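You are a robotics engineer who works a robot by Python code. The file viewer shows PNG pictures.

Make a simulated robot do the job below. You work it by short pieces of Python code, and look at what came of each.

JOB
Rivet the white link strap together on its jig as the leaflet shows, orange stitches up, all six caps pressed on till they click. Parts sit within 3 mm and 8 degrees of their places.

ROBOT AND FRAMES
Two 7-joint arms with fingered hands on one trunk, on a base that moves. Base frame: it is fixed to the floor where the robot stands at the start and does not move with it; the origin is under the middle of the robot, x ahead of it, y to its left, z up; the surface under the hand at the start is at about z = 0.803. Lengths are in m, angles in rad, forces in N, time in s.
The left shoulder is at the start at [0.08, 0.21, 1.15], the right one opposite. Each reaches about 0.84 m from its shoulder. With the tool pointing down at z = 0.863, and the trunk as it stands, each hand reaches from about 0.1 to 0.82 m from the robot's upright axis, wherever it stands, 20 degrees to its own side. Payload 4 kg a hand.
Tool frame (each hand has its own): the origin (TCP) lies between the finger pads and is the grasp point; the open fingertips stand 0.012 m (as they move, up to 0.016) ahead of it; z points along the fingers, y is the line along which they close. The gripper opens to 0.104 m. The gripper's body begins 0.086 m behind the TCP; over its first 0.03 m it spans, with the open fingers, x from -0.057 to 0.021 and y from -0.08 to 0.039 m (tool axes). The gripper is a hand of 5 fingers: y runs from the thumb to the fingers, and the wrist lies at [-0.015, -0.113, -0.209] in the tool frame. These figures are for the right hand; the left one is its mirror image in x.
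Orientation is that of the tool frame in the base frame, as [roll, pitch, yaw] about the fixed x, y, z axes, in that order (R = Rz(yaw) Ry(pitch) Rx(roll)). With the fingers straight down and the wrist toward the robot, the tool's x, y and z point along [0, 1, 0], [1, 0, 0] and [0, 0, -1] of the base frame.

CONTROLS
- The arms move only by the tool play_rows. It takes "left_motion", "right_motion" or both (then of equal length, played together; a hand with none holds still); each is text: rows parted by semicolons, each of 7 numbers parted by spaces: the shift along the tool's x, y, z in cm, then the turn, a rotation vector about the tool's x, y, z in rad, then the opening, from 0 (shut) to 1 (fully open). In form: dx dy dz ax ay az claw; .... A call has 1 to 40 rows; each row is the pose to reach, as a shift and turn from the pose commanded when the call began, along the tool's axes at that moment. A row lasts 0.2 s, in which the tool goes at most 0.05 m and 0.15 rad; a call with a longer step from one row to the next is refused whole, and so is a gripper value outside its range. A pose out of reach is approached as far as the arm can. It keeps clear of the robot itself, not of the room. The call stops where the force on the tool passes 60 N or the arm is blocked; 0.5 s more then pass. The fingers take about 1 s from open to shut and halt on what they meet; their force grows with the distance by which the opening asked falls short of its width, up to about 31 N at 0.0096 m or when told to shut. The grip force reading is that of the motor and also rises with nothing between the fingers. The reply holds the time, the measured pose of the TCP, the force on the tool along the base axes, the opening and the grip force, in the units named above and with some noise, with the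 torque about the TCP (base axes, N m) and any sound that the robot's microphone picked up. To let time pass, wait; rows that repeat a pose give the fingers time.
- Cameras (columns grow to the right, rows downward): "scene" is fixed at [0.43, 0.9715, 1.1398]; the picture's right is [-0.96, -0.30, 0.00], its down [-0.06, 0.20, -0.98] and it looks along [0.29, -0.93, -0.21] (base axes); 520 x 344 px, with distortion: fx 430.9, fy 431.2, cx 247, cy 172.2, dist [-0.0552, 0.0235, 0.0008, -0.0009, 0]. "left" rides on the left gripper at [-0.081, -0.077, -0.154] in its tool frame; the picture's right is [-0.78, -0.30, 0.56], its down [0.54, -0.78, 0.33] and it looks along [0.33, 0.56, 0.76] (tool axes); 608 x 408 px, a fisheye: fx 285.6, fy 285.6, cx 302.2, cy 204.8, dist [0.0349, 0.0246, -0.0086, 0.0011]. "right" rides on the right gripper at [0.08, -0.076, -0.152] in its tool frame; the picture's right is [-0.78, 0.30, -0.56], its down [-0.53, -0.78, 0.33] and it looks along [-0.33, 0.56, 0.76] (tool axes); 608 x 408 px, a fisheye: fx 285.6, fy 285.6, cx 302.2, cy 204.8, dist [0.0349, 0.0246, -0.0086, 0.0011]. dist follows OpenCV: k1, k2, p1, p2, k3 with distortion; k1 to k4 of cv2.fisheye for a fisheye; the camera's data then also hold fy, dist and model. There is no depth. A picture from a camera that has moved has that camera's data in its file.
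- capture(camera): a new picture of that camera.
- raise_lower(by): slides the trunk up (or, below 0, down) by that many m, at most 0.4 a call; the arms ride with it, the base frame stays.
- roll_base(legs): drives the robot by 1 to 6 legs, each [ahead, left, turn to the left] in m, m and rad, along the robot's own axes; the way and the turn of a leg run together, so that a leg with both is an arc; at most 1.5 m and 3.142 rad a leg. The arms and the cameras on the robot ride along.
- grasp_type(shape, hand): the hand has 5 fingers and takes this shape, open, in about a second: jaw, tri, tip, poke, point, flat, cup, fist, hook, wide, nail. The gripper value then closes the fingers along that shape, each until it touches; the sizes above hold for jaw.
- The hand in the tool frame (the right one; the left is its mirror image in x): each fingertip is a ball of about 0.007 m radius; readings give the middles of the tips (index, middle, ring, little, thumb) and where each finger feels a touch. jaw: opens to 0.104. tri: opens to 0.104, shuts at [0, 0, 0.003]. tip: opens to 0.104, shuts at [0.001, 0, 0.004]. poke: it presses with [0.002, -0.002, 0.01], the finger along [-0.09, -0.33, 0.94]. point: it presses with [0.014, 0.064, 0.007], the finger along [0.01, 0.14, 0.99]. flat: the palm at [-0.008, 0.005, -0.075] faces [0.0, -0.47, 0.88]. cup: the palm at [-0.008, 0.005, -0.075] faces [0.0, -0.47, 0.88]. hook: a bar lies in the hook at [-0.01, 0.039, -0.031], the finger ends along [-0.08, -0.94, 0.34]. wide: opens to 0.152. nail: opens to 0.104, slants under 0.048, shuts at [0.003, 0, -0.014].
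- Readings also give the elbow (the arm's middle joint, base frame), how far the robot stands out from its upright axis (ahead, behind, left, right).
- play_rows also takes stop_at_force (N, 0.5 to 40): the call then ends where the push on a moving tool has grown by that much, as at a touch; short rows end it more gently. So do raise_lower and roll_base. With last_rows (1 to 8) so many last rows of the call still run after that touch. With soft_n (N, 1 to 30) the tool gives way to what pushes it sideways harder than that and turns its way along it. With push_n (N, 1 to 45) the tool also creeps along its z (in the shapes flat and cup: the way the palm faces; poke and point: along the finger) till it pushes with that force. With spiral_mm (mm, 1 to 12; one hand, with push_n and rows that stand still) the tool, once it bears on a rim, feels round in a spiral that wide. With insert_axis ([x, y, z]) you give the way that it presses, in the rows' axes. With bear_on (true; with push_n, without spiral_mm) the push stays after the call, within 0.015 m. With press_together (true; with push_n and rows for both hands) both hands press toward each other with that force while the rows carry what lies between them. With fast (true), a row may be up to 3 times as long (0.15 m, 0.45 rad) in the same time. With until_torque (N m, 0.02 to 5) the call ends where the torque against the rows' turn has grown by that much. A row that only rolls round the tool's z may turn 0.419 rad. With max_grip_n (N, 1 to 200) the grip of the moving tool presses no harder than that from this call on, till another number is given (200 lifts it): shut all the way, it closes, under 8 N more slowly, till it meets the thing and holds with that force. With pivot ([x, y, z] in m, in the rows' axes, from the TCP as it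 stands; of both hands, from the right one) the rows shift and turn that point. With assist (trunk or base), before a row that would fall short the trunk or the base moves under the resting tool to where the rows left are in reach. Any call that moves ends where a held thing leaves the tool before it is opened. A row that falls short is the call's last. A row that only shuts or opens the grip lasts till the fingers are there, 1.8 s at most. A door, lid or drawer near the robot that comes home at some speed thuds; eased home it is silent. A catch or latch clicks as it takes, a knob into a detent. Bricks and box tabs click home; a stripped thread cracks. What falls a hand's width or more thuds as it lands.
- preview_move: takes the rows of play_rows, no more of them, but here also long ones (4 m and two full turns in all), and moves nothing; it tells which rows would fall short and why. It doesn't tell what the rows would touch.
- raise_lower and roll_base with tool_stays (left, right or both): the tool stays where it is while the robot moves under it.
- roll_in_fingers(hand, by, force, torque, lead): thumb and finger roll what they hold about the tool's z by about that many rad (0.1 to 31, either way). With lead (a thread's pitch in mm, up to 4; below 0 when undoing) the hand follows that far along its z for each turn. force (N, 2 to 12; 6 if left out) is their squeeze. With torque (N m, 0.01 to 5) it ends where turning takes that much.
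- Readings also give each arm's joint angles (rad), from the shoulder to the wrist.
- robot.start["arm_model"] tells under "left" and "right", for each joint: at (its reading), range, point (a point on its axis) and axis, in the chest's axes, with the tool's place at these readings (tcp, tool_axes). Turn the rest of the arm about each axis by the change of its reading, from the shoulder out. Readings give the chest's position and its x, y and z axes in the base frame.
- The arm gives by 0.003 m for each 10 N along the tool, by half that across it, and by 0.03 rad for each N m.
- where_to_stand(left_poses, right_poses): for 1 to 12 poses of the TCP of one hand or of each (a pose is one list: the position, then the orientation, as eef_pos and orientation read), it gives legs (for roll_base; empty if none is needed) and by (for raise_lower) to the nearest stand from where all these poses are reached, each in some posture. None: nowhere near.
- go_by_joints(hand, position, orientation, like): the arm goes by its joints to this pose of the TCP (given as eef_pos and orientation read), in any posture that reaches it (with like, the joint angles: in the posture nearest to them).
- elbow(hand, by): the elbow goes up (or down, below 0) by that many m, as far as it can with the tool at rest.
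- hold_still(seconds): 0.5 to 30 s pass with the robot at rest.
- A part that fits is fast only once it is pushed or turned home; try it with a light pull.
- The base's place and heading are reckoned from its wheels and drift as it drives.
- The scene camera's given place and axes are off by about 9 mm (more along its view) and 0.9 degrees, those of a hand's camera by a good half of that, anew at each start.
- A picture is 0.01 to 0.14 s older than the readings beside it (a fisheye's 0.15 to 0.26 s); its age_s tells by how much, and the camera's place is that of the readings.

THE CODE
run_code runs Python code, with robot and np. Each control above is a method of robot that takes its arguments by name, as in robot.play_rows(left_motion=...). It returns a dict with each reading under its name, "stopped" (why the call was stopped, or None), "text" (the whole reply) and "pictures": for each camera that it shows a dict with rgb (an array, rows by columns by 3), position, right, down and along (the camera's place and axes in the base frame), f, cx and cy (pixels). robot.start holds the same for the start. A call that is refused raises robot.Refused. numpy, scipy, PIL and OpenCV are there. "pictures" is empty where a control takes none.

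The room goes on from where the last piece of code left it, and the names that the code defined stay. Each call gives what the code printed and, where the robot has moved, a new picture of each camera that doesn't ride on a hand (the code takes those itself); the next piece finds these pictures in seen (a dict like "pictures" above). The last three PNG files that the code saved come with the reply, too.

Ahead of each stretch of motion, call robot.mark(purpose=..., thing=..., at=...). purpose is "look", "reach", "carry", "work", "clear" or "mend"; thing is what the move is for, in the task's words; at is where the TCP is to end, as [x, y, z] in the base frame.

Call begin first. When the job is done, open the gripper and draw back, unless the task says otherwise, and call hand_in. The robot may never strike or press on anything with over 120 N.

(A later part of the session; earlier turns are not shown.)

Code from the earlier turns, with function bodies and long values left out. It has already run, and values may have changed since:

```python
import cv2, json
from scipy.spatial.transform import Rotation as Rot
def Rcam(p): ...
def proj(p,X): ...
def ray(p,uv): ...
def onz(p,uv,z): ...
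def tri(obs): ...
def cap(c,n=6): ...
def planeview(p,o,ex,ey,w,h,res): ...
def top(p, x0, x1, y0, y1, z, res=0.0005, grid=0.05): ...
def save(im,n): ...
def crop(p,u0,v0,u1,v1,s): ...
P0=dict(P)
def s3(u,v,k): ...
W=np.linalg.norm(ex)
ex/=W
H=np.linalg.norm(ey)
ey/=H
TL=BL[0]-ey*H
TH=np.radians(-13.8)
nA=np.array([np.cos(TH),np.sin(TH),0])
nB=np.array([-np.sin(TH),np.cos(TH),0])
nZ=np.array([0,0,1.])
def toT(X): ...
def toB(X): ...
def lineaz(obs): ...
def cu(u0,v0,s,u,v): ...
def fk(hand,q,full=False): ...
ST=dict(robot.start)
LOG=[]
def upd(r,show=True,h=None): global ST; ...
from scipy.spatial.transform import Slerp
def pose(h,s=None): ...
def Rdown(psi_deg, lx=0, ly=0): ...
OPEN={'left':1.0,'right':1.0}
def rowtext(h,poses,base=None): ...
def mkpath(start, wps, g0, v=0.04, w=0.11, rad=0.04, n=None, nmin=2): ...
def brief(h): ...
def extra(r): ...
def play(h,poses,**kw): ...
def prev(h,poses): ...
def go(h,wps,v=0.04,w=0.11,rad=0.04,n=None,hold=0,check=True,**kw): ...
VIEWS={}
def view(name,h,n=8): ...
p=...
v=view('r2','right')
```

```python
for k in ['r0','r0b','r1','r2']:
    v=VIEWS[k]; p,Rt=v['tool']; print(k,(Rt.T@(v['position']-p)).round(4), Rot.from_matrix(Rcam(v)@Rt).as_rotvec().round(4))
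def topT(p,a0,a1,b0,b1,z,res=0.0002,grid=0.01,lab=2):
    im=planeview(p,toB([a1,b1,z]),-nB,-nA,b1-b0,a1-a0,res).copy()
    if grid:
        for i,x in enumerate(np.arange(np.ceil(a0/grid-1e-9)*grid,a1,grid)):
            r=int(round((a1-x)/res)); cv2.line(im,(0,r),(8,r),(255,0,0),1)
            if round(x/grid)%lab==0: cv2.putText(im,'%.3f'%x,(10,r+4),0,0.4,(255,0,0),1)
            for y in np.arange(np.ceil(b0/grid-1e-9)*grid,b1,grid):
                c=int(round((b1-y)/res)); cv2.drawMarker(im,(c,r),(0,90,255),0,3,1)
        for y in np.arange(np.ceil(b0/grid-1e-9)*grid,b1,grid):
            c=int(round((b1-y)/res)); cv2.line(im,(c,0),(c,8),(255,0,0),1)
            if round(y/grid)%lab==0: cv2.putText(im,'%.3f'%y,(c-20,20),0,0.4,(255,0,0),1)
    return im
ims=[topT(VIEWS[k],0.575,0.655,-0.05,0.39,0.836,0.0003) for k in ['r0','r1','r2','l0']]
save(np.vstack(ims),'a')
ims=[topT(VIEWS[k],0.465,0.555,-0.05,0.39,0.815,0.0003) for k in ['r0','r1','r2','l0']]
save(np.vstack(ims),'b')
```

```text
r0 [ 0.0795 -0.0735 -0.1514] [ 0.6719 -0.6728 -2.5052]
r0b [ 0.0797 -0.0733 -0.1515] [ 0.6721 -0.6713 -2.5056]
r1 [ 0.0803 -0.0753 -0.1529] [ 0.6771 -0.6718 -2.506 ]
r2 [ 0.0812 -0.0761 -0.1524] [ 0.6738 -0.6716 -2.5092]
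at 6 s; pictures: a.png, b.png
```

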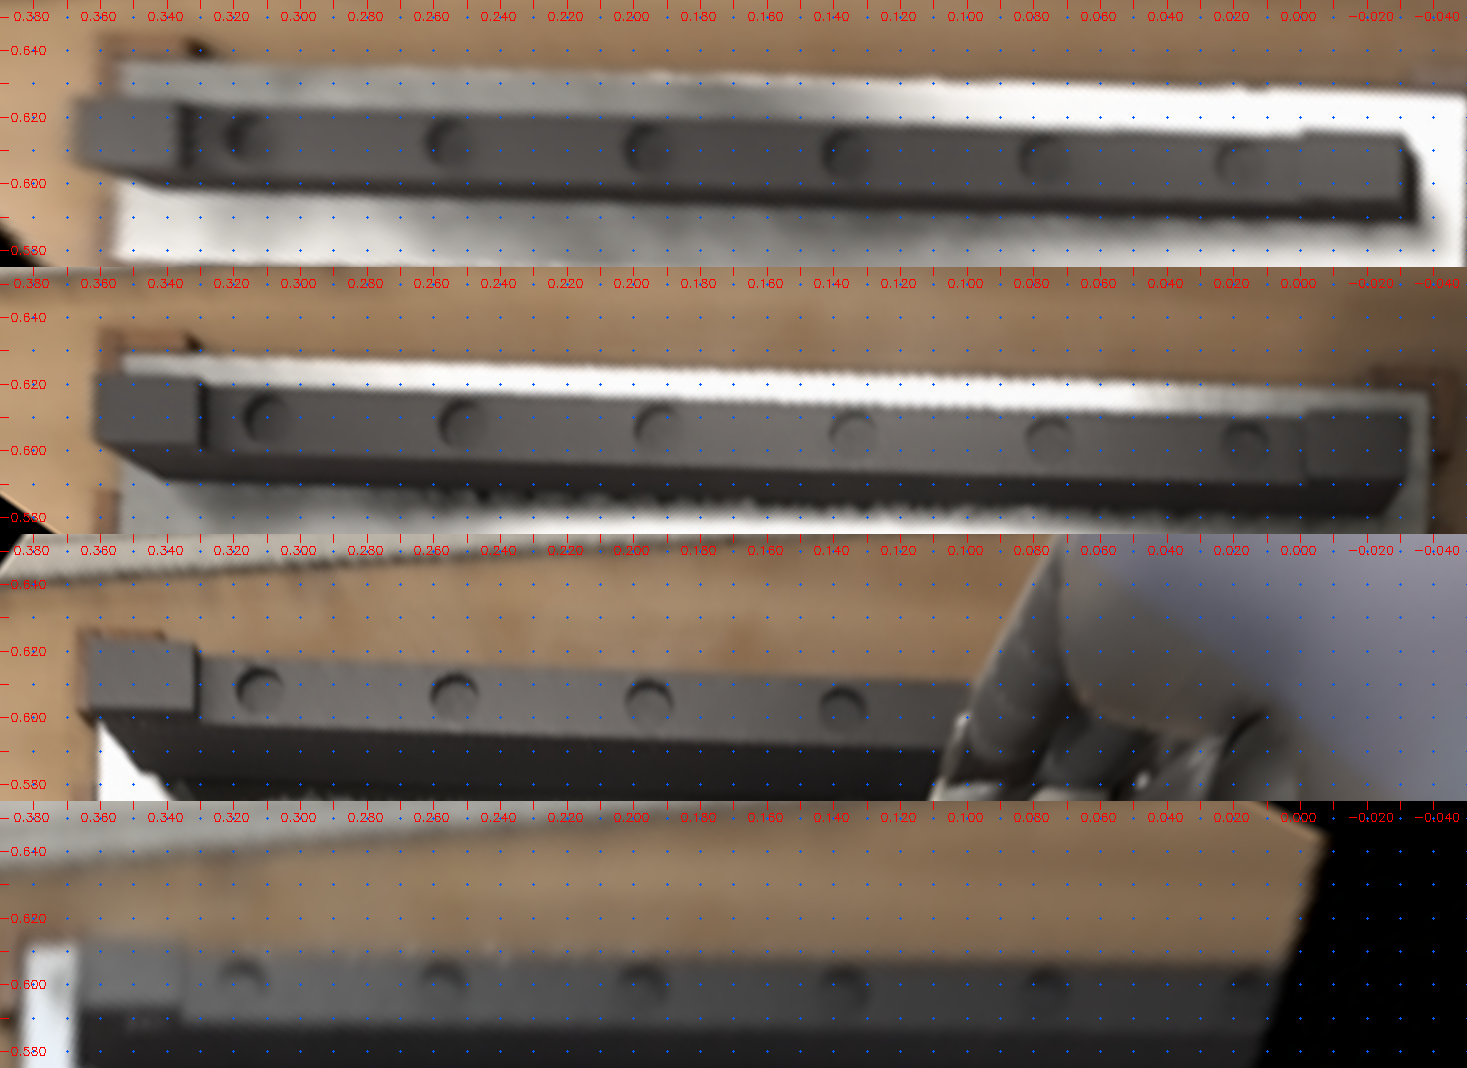

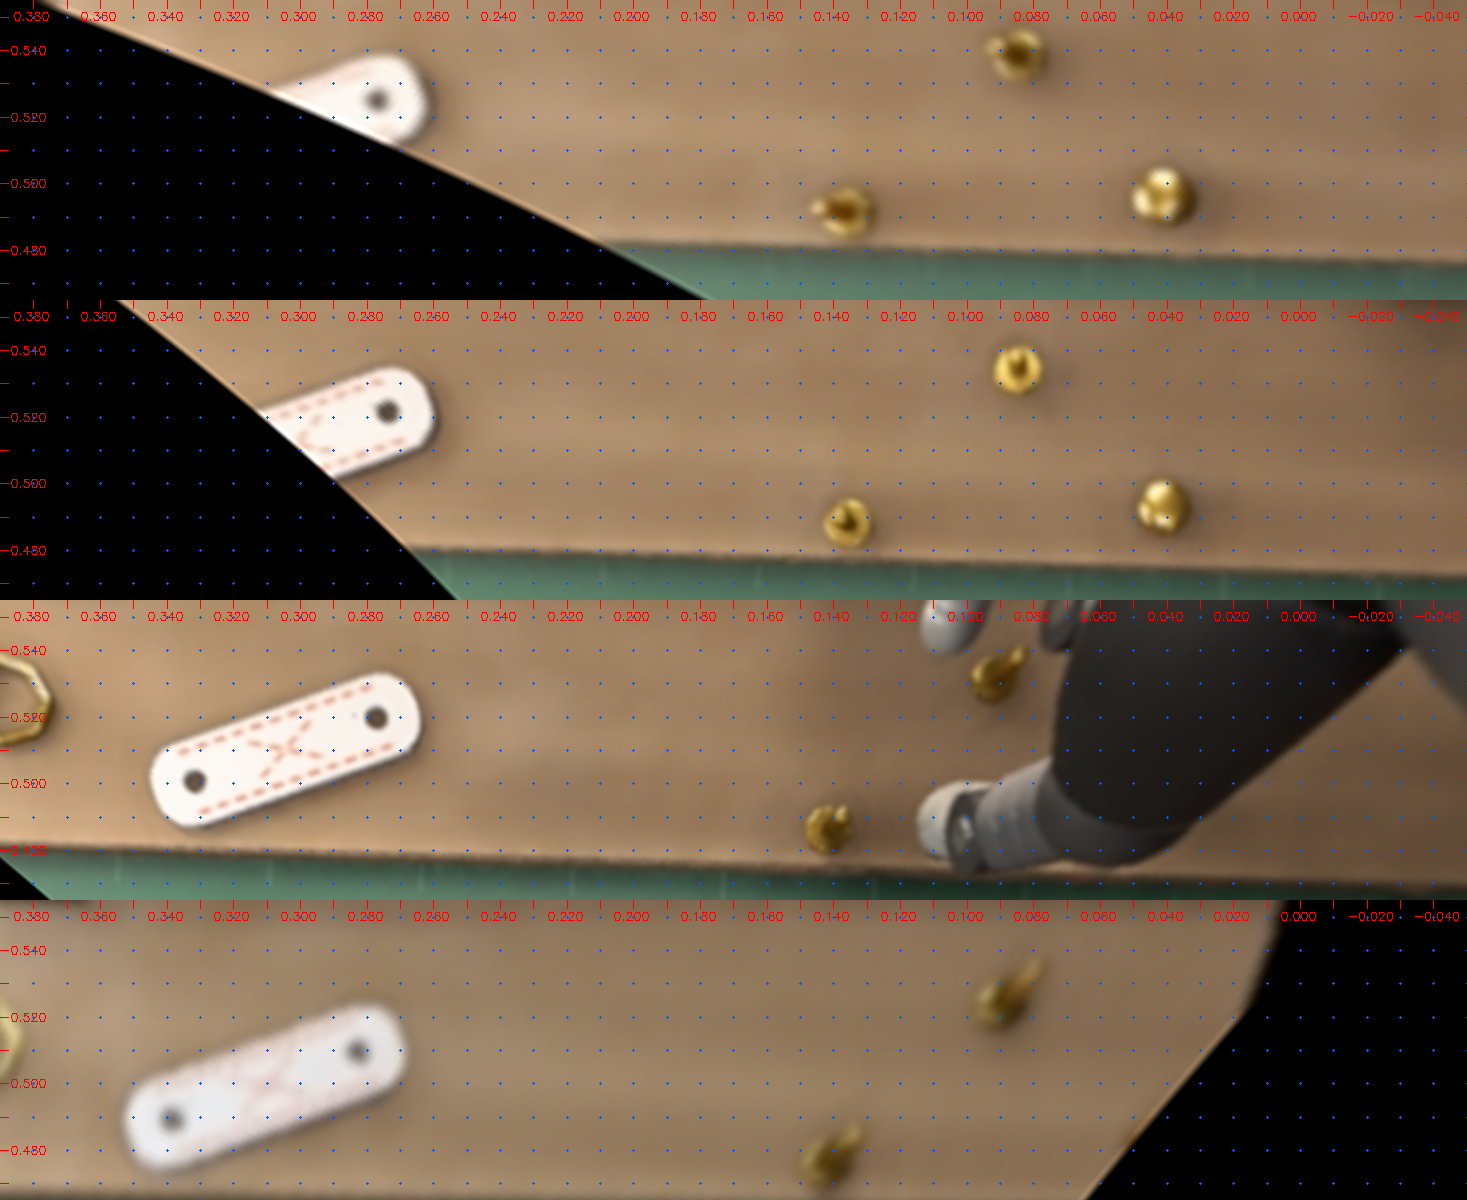

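```python
from scipy.optimize import least_squares
def handmask(h):
    m=np.full((408,608),255,np.uint8)
    poly=np.array([(290,215),(330,165),(365,145),(410,148),(510,235),(608,240),(608,408),(425,408),(410,335),(350,345),(255,355),(245,320),(262,280),(290,262)],np.int32)
    if h=='left': poly[:,0]=605-poly[:,0]
    cv2.fillPoly(m,[poly],0)
    yy,xx=np.mgrid[:408,:608]; m[np.hypot(xx-302,yy-205)>318]=0; m[:4]=0;m[-4:]=0;m[:,:4]=0;m[:,-4:]=0
    return m
def rect(p,o,ex,ey,w,h,res,mask=None):
    i,j=np.meshgrid(np.arange(int(w/res)),np.arange(int(h/res)))
    X=np.array(o)+i[...,None]*res*ex+j[...,None]*res*ey
    uv=proj(p,X).astype(np.float32)
    g=cv2.cvtColor(p.get('rgbf',p['rgb']).astype(np.float32),cv2.COLOR_RGB2GRAY)
    im=cv2.remap(g,uv[...,0],uv[...,1],cv2.INTER_CUBIC)
    if mask is None: mask=handmask(p['hand']) if p.get('hand') in('left','right') else np.full(g.shape,255,np.uint8)
    m=cv2.remap(mask,uv[...,0],uv[...,1],cv2.INTER_NEAREST)
    return im,m
def planematch(views,ref,o,ex,ey,w,h,res=0.0005,win=20,search=30,minc=0.85,nf=80,blur=1.5,q=0.03):
    o=np.array(o); RI={k:rect(v,o,ex,ey,w,h,res) for k,v in views.items()}
    RI={k:(cv2.GaussianBlur(a,(0,0),blur),m) for k,(a,m) in RI.items()}
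    a,m=RI[ref]; me=cv2.erode(m,np.ones((2*win+3,2*win+3),np.uint8),borderValue=0)
    pts=cv2.goodFeaturesToTrack(a,nf,q,win,mask=me,blockSize=win); tracks=[]
    if pts is None: return tracks
    for x,y in pts[:,0].astype(int):
        T=a[y-win:y+win+1,x-win:x+win+1]; tr={ref:proj(views[ref],o+x*res*ex+y*res*ey)}
        for k,(b,mb) in RI.items():
            if k==ref: continue
            x0,y0=max(0,x-win-search),max(0,y-win-search); W_=b[y0:y+win+search+1,x0:x+win+search+1]
            if min(W_.shape)<2*win+4: continue
            c=cv2.matchTemplate(W_,T,cv2.TM_CCOEFF_NORMED); c=np.nan_to_num(c); j,i=np.unravel_index(c.argmax(),c.shape)
            if c[j,i]<minc or i in(0,c.shape[1]-1) or j in(0,c.shape[0]-1): continue
            cc=c[j-1:j+2,i-1:i+2]; gx=(cc[1,2]-cc[1,0])/2; gy=(cc[2,1]-cc[0,1])/2
            Hs=np.array([[cc[1,2]-2*cc[1,1]+cc[1,0],(cc[2,2]-cc[2,0]-cc[0,2]+cc[0,0])/4],[0,cc[2,1]-2*cc[1,1]+cc[0,1]]]); Hs[1,0]=Hs[0,1]
            ev=np.linalg.eigvalsh(-Hs)
            if ev[0]<0.04*ev[1] or ev[0]<=0: continue
            d=-np.linalg.solve(Hs,[gx,gy]); xx,yy=x0+i+win,y0+j+win
            if mb[yy-win:yy+win+1,xx-win:xx+win+1].min()==0: continue
            tr[k]=proj(views[k],o+(xx+d[0])*res*ex+(yy+d[1])*res*ey)
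        if len(tr)>1: tr['X0']=o+x*res*ex+y*res*ey; tracks.append(tr)
    return tracks
LEAF=(TL,ex,ey,W,H)
vs={k:VIEWS[k] for k in ['r0','r1','r2']}
trL=planematch(vs,'r1',TL,ex,ey,W,H)
print(len(trL),[sum(k in t for t in trL) for k in vs])
trB=planematch(vs,'r1',toB([0.56,0.39,0.814]),-nB,-nA,0.65,0.12,res=0.0003,win=18,minc=0.85,q=0.1)
print(len(trB),[sum(k in t for t in trB) for k in vs])
im=crop(VIEWS['r1'],0,0,608,408,2).copy()
for t in trL+trB: cv2.circle(im,tuple(int(x*2+.5) for x in t['r1']),3,(0,255,0) if len(t)==4 else (255,0,0),-1)
save(im,'a')
```

```text
68 [67, 68, 56]
4 [2, 4, 2]
at 6 s; pictures: a.png
```

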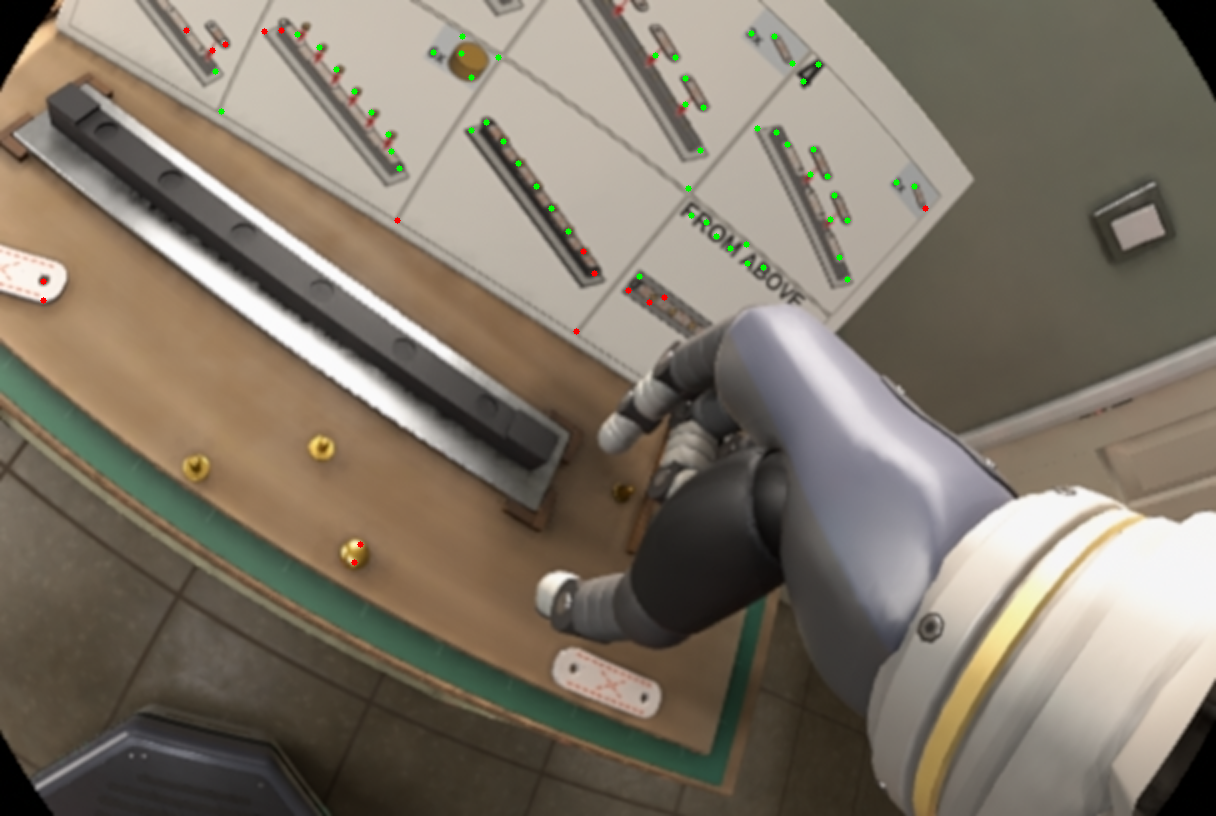

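```python
def patch(p,Xc,half,res=0.0001):
    n=int(round(half/res)); i,j=np.meshgrid(np.arange(-n,n+1),np.arange(-n,n+1))
    X=np.array(Xc)-i[...,None]*res*nB-j[...,None]*res*nA
    uv=proj(p,X).astype(np.float32)
    return cv2.remap(p['rgbf'].astype(np.float32),uv[...,0],uv[...,1],cv2.INTER_CUBIC),X
def hole(p,Xc,r=0.006,it=4):
    Xc=np.array(Xc,float)
    for _ in range(it):
        im,X=patch(p,Xc,r); g=im.mean(2); d=np.linalg.norm(X-Xc,axis=2)
        bg=np.median(g[(d>r*0.85)&(d<r)]); lo=np.percentile(g[d<r],3)
        w=np.clip((bg-g)/(bg-lo),0,1); w=np.clip((w-0.25)/0.5,0,1)*(d<r)
        Xc=(X*w[...,None]).sum((0,1))/w.sum()
    return Xc,proj(p,Xc),2*np.sqrt(w.sum()*1e-8/np.pi)
man=[]
def strip(k,px,py,a1,b1,z,res,off): return proj(VIEWS[k],toB([a1-(py-off)*res,b1-px*res,z]))
sk={'r0':[(250,140),(449,145),(647,149),(846,154),(1042,159),(1238,163)],'r1':[(267,418),(463,422),(658,427),(853,432),(1049,438),(1245,444)],'r2':[(260,691),(454,697),(648,703),(842,709)]}
for i in range(6):
    t={k:strip(k,*sk[k][i],0.655,0.39,0.836,0.0003,267*['r0','r1','r2'].index(k)) for k in sk if i<len(sk[k])}; t['X0']=toB([0.606,0.31-0.0585*i,0.836]); t['name']='s%d'%(i+1); man.append(t)
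t={'name':'LFh2','X0':toB([0.52,0.276,0.815])}
for k,g in [('r0',(0.525,0.277)),('r1',(0.5215,0.274)),('r2',(0.52,0.277))]:
    X,uv,d=hole(VIEWS[k],toB([*g,0.815])); t[k]=uv; print(k,toT(X),d)
man.append(t)
for nm,g in [('LRh1',{'r0':(263,543),'r1':(573,668)}),('LRh2',{'r0':(323,601),'r1':(644,697)})]:
    t={'name':nm}
    for k in g:
        X,uv,d=hole(VIEWS[k],onz(VIEWS[k],s3(*g[k],2),0.815)); t[k]=uv; t['X0']=X; print(nm,k,toT(X),d)
    man.append(t)
for nm,g in [('P2',{'r0':(850,212),'r1':(848,522),'r2':(828,830)}),('P1',{'r0':(1020,55),'r1':(1017,369),'r2':(994,680)})]:
    t={k:strip(k,*g[k],0.555,0.39,0.815,0.0003,300*['r0','r1','r2'].index(k)) for k in g}; t['name']=nm; t['X0']=onz(VIEWS['r1'],t['r1'],0.815); man.append(t)
def moved(v,d):
    # d: 3 shift + 3 rotvec in camera axes
    q=dict(v); Rc=Rcam(v); q['position']=v['position']+Rc.T@d[:3]; Rn=(Rc.T@Rot.from_rotvec(d[3:6]).as_matrix()).T
    q['right'],q['down'],q['along']=Rn; return q
NOM={}
for h,s in [('right',1),('left',-1)]:
    v=VIEWS[h[0]+'0']; p,Rt=v['tool']; Rc=Rcam(v)@Rt; U,_,Vt=np.linalg.svd(Rc); NOM[h]=(np.array([0.0805*s,-0.0765,-0.153]),U@Vt)
def fromtool(v):
    q=dict(v); p,Rt=v['tool']; t,Rc=NOM[v['hand']]; q['position']=p+Rt@t; q['right'],q['down'],q['along']=Rc@Rt.T; return q
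def BA(tracks,keys,mode,sig=(0.0003,0.0005)):
    base={k:(fromtool(VIEWS[k]) if mode=='tool' else VIEWS[k]) for k in keys}
    def cams(x): return {k:moved(moved(base[k],x[:6]),x[6+6*i:12+6*i]) for i,k in enumerate(keys)}
    n0=6+6*len(keys); idx={k:[i for i,t in enumerate(tracks) if k in t] for k in keys}; ob={k:np.array([tracks[i][k] for i in idx[k]]) for k in keys}
    def f(x):
        C=cams(x); X=x[n0:].reshape(-1,3); r=[((proj(C[k],X[idx[k]])-ob[k])/0.2).ravel() for k in keys]
        r.append(x[:6]/np.array([.004]*3+[.007]*3)); r.append((x[6:n0].reshape(-1,6)/np.array([sig[0]]*3+[sig[1]]*3)).ravel())
        return np.concatenate(r)
    x0=np.r_[np.zeros(n0),np.array([t['X0'] for t in tracks]).ravel()]
    s=least_squares(f,x0,loss='soft_l1',f_scale=2,x_scale=0.001)
    return s,cams(s.x),s.x[n0:].reshape(-1,3)
tracks=trL+man
for mode in ['cam','tool']:
    s,C,X=BA(tracks,['r0','r1','r2'],mode)
    print(mode,'cost',s.cost,'rms',np.sqrt(np.mean(s.fun[:-24]**2))*.2,'mount',s.x[:6].round(4)); print(s.x[6:24].reshape(3,6).round(4))
    for t,x in zip(man,X[len(trL):]): print(t['name'],toT(x).round(4))
```

```text
r0 [0.52497967 0.27683653 0.81500004] 0.0061176135
r1 [0.52154289 0.27378012 0.81500015] 0.006485685
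r2 [0.51968732 0.27717047 0.815     ] 0.0066777826
LRh1 r0 [ 0.49331453 -0.10929557  0.81500012] 0.0063864314
LRh1 r1 [ 0.48961898 -0.10567383  0.81500001] 0.0053467914
LRh2 r0 [ 0.49322364 -0.16768323  0.81499997] 0.006153412
LRh2 r1 [ 0.48944136 -0.16345707  0.81499988] 0.0055592707
cam cost 176.39098854940585 rms 0.5921021529578357 mount [-0.0067  0.0021 -0.0052 -0.001   0.0008 -0.0068]
[[-0.0001  0.0003  0.0002 -0.0007  0.      0.0004]
 [ 0.0001 -0.0005 -0.0004  0.001  -0.0006  0.0002]
 [-0.      0.0002  0.0001 -0.0002  0.0006 -0.0008]]
s1 [0.6038 0.3192 0.8308]
s2 [0.6032 0.2602 0.8302]
s3 [0.6021 0.2007 0.8302]
s4 [0.6009 0.141  0.8302]
s5 [0.5992 0.0812 0.8314]
s6 [0.5976 0.0217 0.8321]
LFh2 [0.5159 0.2843 0.8063]
LRh1 [ 0.4856 -0.1068  0.8044]
LRh2 [ 0.4856 -0.1665  0.8049]
P2 [0.4829 0.1429 0.8037]
P1 [0.5308 0.0908 0.8037]
tool cost 180.6063045327678 rms 0.5945862042371454 mount [-0.0044 -0.0004 -0.0027 -0.0055  0.0067 -0.0039]
[[-0.0002  0.0002  0.0003 -0.0003 -0.0003 -0.0003]
 [ 0.0006 -0.0006 -0.0007  0.0011  0.0008 -0.0004]
 [-0.0003  0.0002  0.0002 -0.0006 -0.0003  0.0007]]
s1 [0.6079 0.3162 0.8312]
s2 [0.6069 0.2571 0.8309]
s3 [0.6055 0.1976 0.8312]
s4 [0.604  0.138  0.8314]
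s5 [0.6019 0.0783 0.8329]
s6 [0.6001 0.0189 0.8339]
LFh2 [0.5197 0.2814 0.807 ]
LRh1 [ 0.4876 -0.1089  0.8066]
LRh2 [ 0.4874 -0.1685  0.8071]
P2 [0.4862 0.1403 0.805 ]
P1 [0.5337 0.0881 0.8052]
at 6 s; pictures: none, as the robot has not moved
```

```python
keys=['r0','r1','r2']
s,C,X=BA(tracks,keys,'tool',sig=(0.002,0.004))
err=np.array([max(np.linalg.norm(proj(C[k],X[i])-t[k]) for k in keys if k in t) for i,t in enumerate(tracks)])
print(np.round(err,2))
good=[t for t,e in zip(tracks,err) if e<0.6 or 'name' in t]
for mode in ['cam','tool']:
  for sig in [(0.0001,0.0002),(0.001,0.002)]:
    s,C,X=BA(good,keys,mode,sig)
    print(mode,sig,'cost',s.cost,'rms',np.sqrt(np.mean(s.fun[:-24]**2))*.2,'mount',s.x[:6].round(4)); print(s.x[6:24].reshape(3,6).round(4))
    print([ (t['name'],toT(x).round(4).tolist()) for t,x in zip(good,X) if 'name' in t])
    v=VIEWS['r2']; p,Rt=v['tool']; print('tips px',proj(C['r2'],p+v['tips'][[0,4]]@Rt.T).round(1).tolist())
print(cu(220,180,7,600,328),cu(220,180,7,455,705))
```

```text
[5.000e-02 4.000e-02 2.000e-02 3.000e-02 6.000e-02 3.000e-02 5.000e-02
 2.000e-02 6.000e-02 4.000e-02 5.000e-02 5.000e-02 5.000e-02 1.000e-02
 5.000e-02 7.000e-02 1.000e-02 6.000e-02 4.000e-02 6.000e-02 4.000e-02
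 2.000e-02 7.000e-02 1.195e+01 7.000e-02 6.000e-02 2.000e-02 8.000e-02
 6.000e-02 7.000e-02 5.000e-02 3.000e-02 3.000e-02 1.000e-02 4.000e-02
 8.000e-02 1.000e-01 4.000e-02 3.000e-02 4.000e-02 5.000e-02 2.000e-02
 7.000e-02 5.000e-02 8.000e-02 4.000e-02 3.000e-02 3.000e-02 3.000e-02
 6.000e-02 9.000e-02 2.000e-02 6.000e-02 4.000e-02 3.000e-02 4.000e-02
 6.000e-02 1.100e-01 5.000e-02 1.100e-01 1.200e-01 5.000e-02 1.000e-01
 8.000e-02 4.000e-02 6.000e-02 5.000e-02 4.000e-02 1.200e-01 3.000e-01
 2.600e-01 3.300e-01 1.100e-01 1.400e-01 1.800e-01 1.000e-02 2.000e-02
 1.500e-01 2.100e-01]
cam (0.0001, 0.0002) cost 47.412604739874496 rms 0.06809517658025686 mount [-0.0126  0.0051 -0.0109 -0.002   0.0001 -0.0032]
[[-0.0001  0.0001  0.0001 -0.0003 -0.      0.0002]
 [ 0.0001 -0.0001 -0.0004  0.0005 -0.0001  0.0002]
 [-0.0001  0.0001  0.0001 -0.0001  0.0001 -0.0007]]
[('s1', [0.5975, 0.3243, 0.8305]), ('s2', [0.5967, 0.2652, 0.8297]), ('s3', [0.5955, 0.2055, 0.8295]), ('s4', [0.5941, 0.1456, 0.8294]), ('s5', [0.5922, 0.0857, 0.8302]), ('s6', [0.5905, 0.0259, 0.8307]), ('LFh2', [0.5092, 0.2897, 0.8057]), ('LRh1', [0.4776, -0.1028, 0.8025]), ('LRh2', [0.4775, -0.1627, 0.8029]), ('P2', [0.4757, 0.148, 0.8028]), ('P1', [0.5236, 0.0955, 0.8026])]
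tips px [[325.6, 222.7], [309.9, 277.9]]
cam (0.001, 0.002) cost 14.666485584342562 rms 0.0488152470288218 mount [-0.0016 -0.     -0.0011 -0.0008 -0.0001 -0.0075]
[[-0.0002  0.0007  0.0002 -0.0013 -0.      0.0005]
 [ 0.0001 -0.0006 -0.0003  0.0016 -0.0011 -0.    ]
 [ 0.0001 -0.      0.0001 -0.0003  0.0011 -0.0011]]
[('s1', [0.6084, 0.3148, 0.8321]), ('s2', [0.6079, 0.256, 0.8315]), ('s3', [0.6069, 0.1967, 0.8314]), ('s4', [0.6058, 0.1372, 0.8314]), ('s5', [0.604, 0.0776, 0.8327]), ('s6', [0.6025, 0.0183, 0.8335]), ('LFh2', [0.5207, 0.2799, 0.8079]), ('LRh1', [0.491, -0.1098, 0.806]), ('LRh2', [0.4911, -0.1693, 0.8063]), ('P2', [0.4881, 0.1391, 0.8051]), ('P1', [0.5359, 0.0871, 0.805])]
tips px [[310.8, 231.2], [292.0, 289.9]]
tool (0.0001, 0.0002) cost 71.03243394526793 rms 0.06416437586125594 mount [-0.012  -0.003  -0.0041 -0.0103  0.0065  0.0005]
[[-0.0001  0.0001  0.0001 -0.0002 -0.0001 -0.    ]
 [ 0.0005 -0.0002 -0.0009  0.0011  0.001  -0.0002]
 [-0.0001  0.0001  0.0001 -0.0002 -0.0003  0.0002]]
[('s1', [0.6071, 0.323, 0.8289]), ('s2', [0.6057, 0.2639, 0.8286]), ('s3', [0.604, 0.2045, 0.8287]), ('s4', [0.6022, 0.1449, 0.8289]), ('s5', [0.5998, 0.0854, 0.8301]), ('s6', [0.5977, 0.0259, 0.8309]), ('LFh2', [0.5186, 0.2887, 0.805]), ('LRh1', [0.4843, -0.1014, 0.8035]), ('LRh2', [0.4837, -0.1612, 0.8039]), ('P2', [0.4843, 0.148, 0.803]), ('P1', [0.5315, 0.0955, 0.8028])]
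tips px [[323.3, 232.0], [306.9, 290.0]]
tool (0.001, 0.002) cost 15.082991728867817 rms 0.048831843947144064 mount [-0.0007  0.0005 -0.0007 -0.002   0.0059 -0.0045]
[[-0.0003  0.0006  0.0007 -0.0004 -0.0008 -0.0009]
 [ 0.0006 -0.0006 -0.0008  0.0014  0.0008 -0.0005]
 [-0.0003  0.0001 -0.     -0.0011  0.0005  0.001 ]]
[('s1', [0.6088, 0.3124, 0.8331]), ('s2', [0.6081, 0.2536, 0.8326]), ('s3', [0.6069, 0.1943, 0.8326]), ('s4', [0.6056, 0.1349, 0.8328]), ('s5', [0.6037, 0.0753, 0.8342]), ('s6', [0.602, 0.016, 0.8351]), ('LFh2', [0.5211, 0.2776, 0.8086]), ('LRh1', [0.4903, -0.1118, 0.8075]), ('LRh2', [0.4903, -0.1713, 0.8079]), ('P2', [0.4881, 0.1369, 0.8061]), ('P1', [0.5357, 0.0849, 0.8063])]
tips px [[307.9, 229.8], [289.1, 288.4]]
(305.2857142857143, 226.42857142857144) (284.57142857142856, 280.2857142857143)
at 6 s; pictures: none, as the robot has not moved
```

```python
vl=view('l2','left',16); vs_=view('s2','scene',16)
save(crop(vl,470,0,608,140,8),'a'); save(crop(vs_,310,140,400,240,12),'b')
v=VIEWS['r2']; p,Rt=v['tool']; tp=p+v['tips'][[0,4]]@Rt.T
print(proj(vl,tp),proj(vs_,tp))
```

```text
[[568.21359862  48.1566502 ]
 [586.55849239  66.72968531]] [[332.62280473 198.67851065]
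 [352.1619878  200.60220167]]
at 6 s; pictures: a.png, b.png
```

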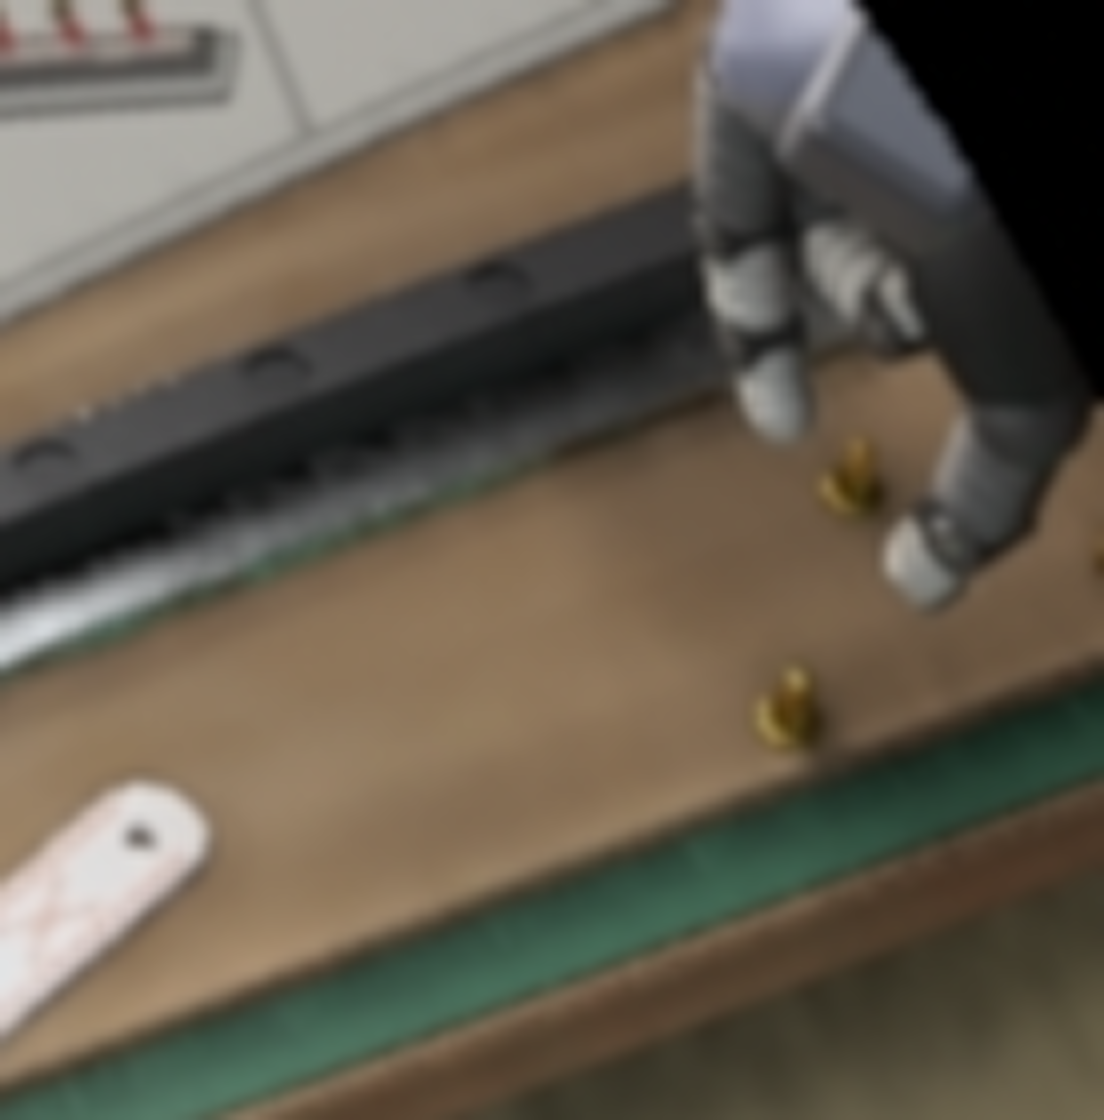

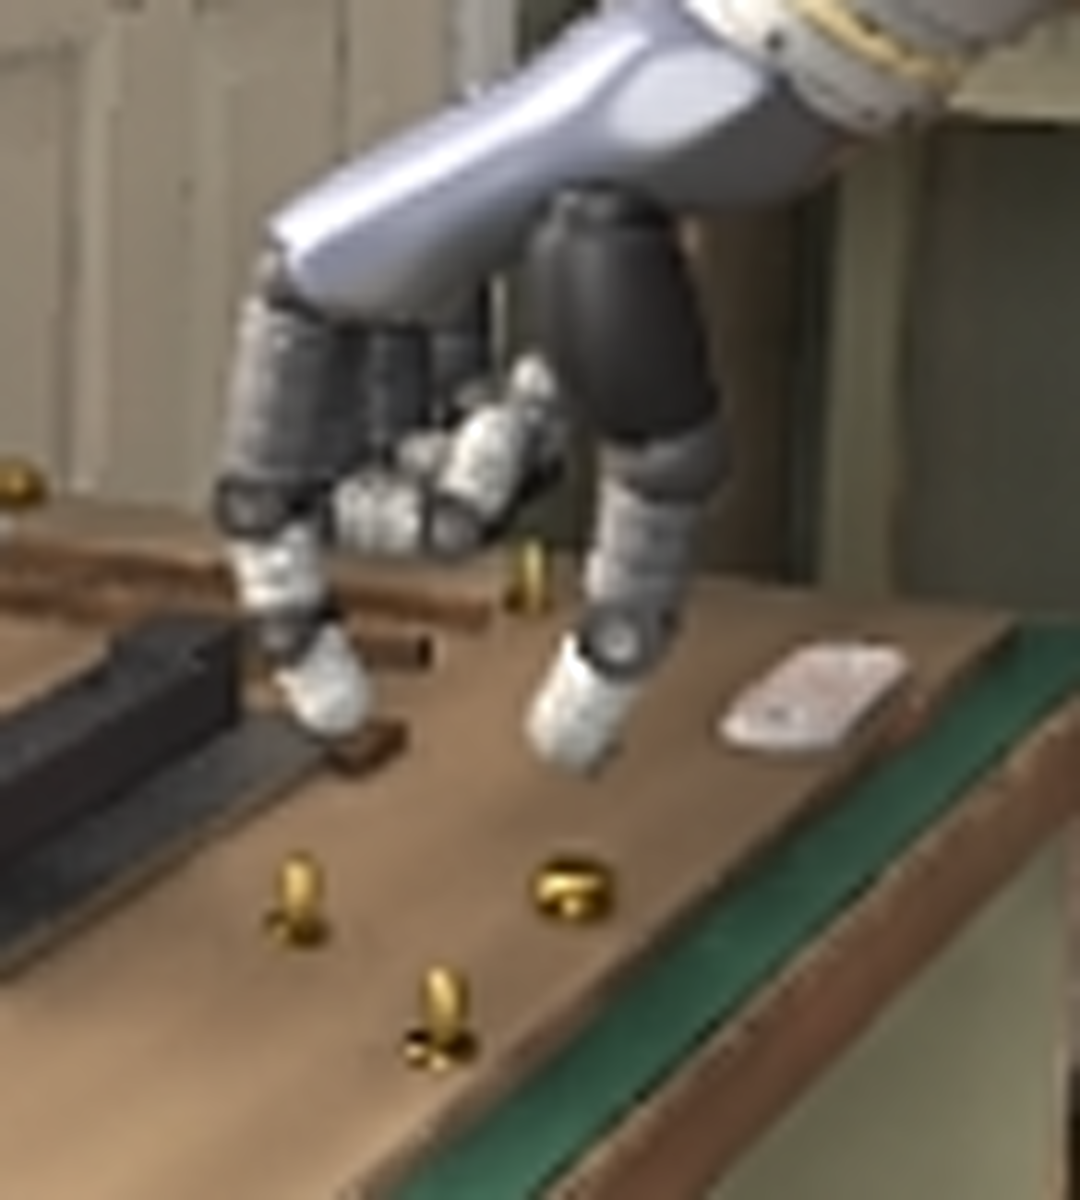

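```python
from scipy.sparse import lil_matrix
s,C,X=BA(good,keys,'cam',(0.001,0.002))
XL=np.array([x for t,x in zip(good,X) if 'name' not in t]); c0=XL.mean(0); n=np.linalg.svd(XL-c0)[2][2]; n*=np.sign(n[2])
print('leaflet normal',toT(n),'resid',np.std((XL-c0)@n))
lx_=np.cross(nZ,n); lx_/=np.linalg.norm(lx_); lx_*=np.sign(lx_@ex); ly_=np.cross(lx_,n); ly_*=np.sign(ly_@ey)
lo_=TL-n*((TL-c0)@n)
for k in keys: C[k]['hand']='right'
vs=dict(C); vs['l2']=VIEWS['l2']; vs['s2']=VIEWS['s2']; vs['s0']=VIEWS['s0']; VIEWS['s0']['hand']='scene'
del vs['s0']
tr1=planematch({k:vs[k] for k in ['r0','r1','r2']},'r1',lo_,lx_,ly_,W,H,nf=70)
tr2=planematch({k:vs[k] for k in ['r0','r1','r2','l2']},'l2',lo_,lx_,ly_,W,H,nf=40,blur=3,win=26,search=45,minc=0.8)
tr3=planematch({k:vs[k] for k in ['r0','r1','r2','s2']},'r1',lo_,lx_,ly_,W,H,nf=40,blur=5,win=40,search=80,minc=0.75)
tr3=[t for t in tr3 if 's2' in t]
print(len(tr1),len(tr2),len(tr3))
ims=[topT(VIEWS[k],0.455,0.645,0.0,0.47,0.808,0.0003) for k in ['l2']]+[topT(C['r2'],0.455,0.645,0.0,0.47,0.808,0.0003)]
save(np.vstack(ims),'a'); save(crop(vs_,215,170,400,290,8),'b')
```

```text
leaflet normal [-0.86307214 -0.06547642  0.50081865] resid 0.00030541980943143943
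70 4 20
at 6 s; pictures: a.png, b.png
```

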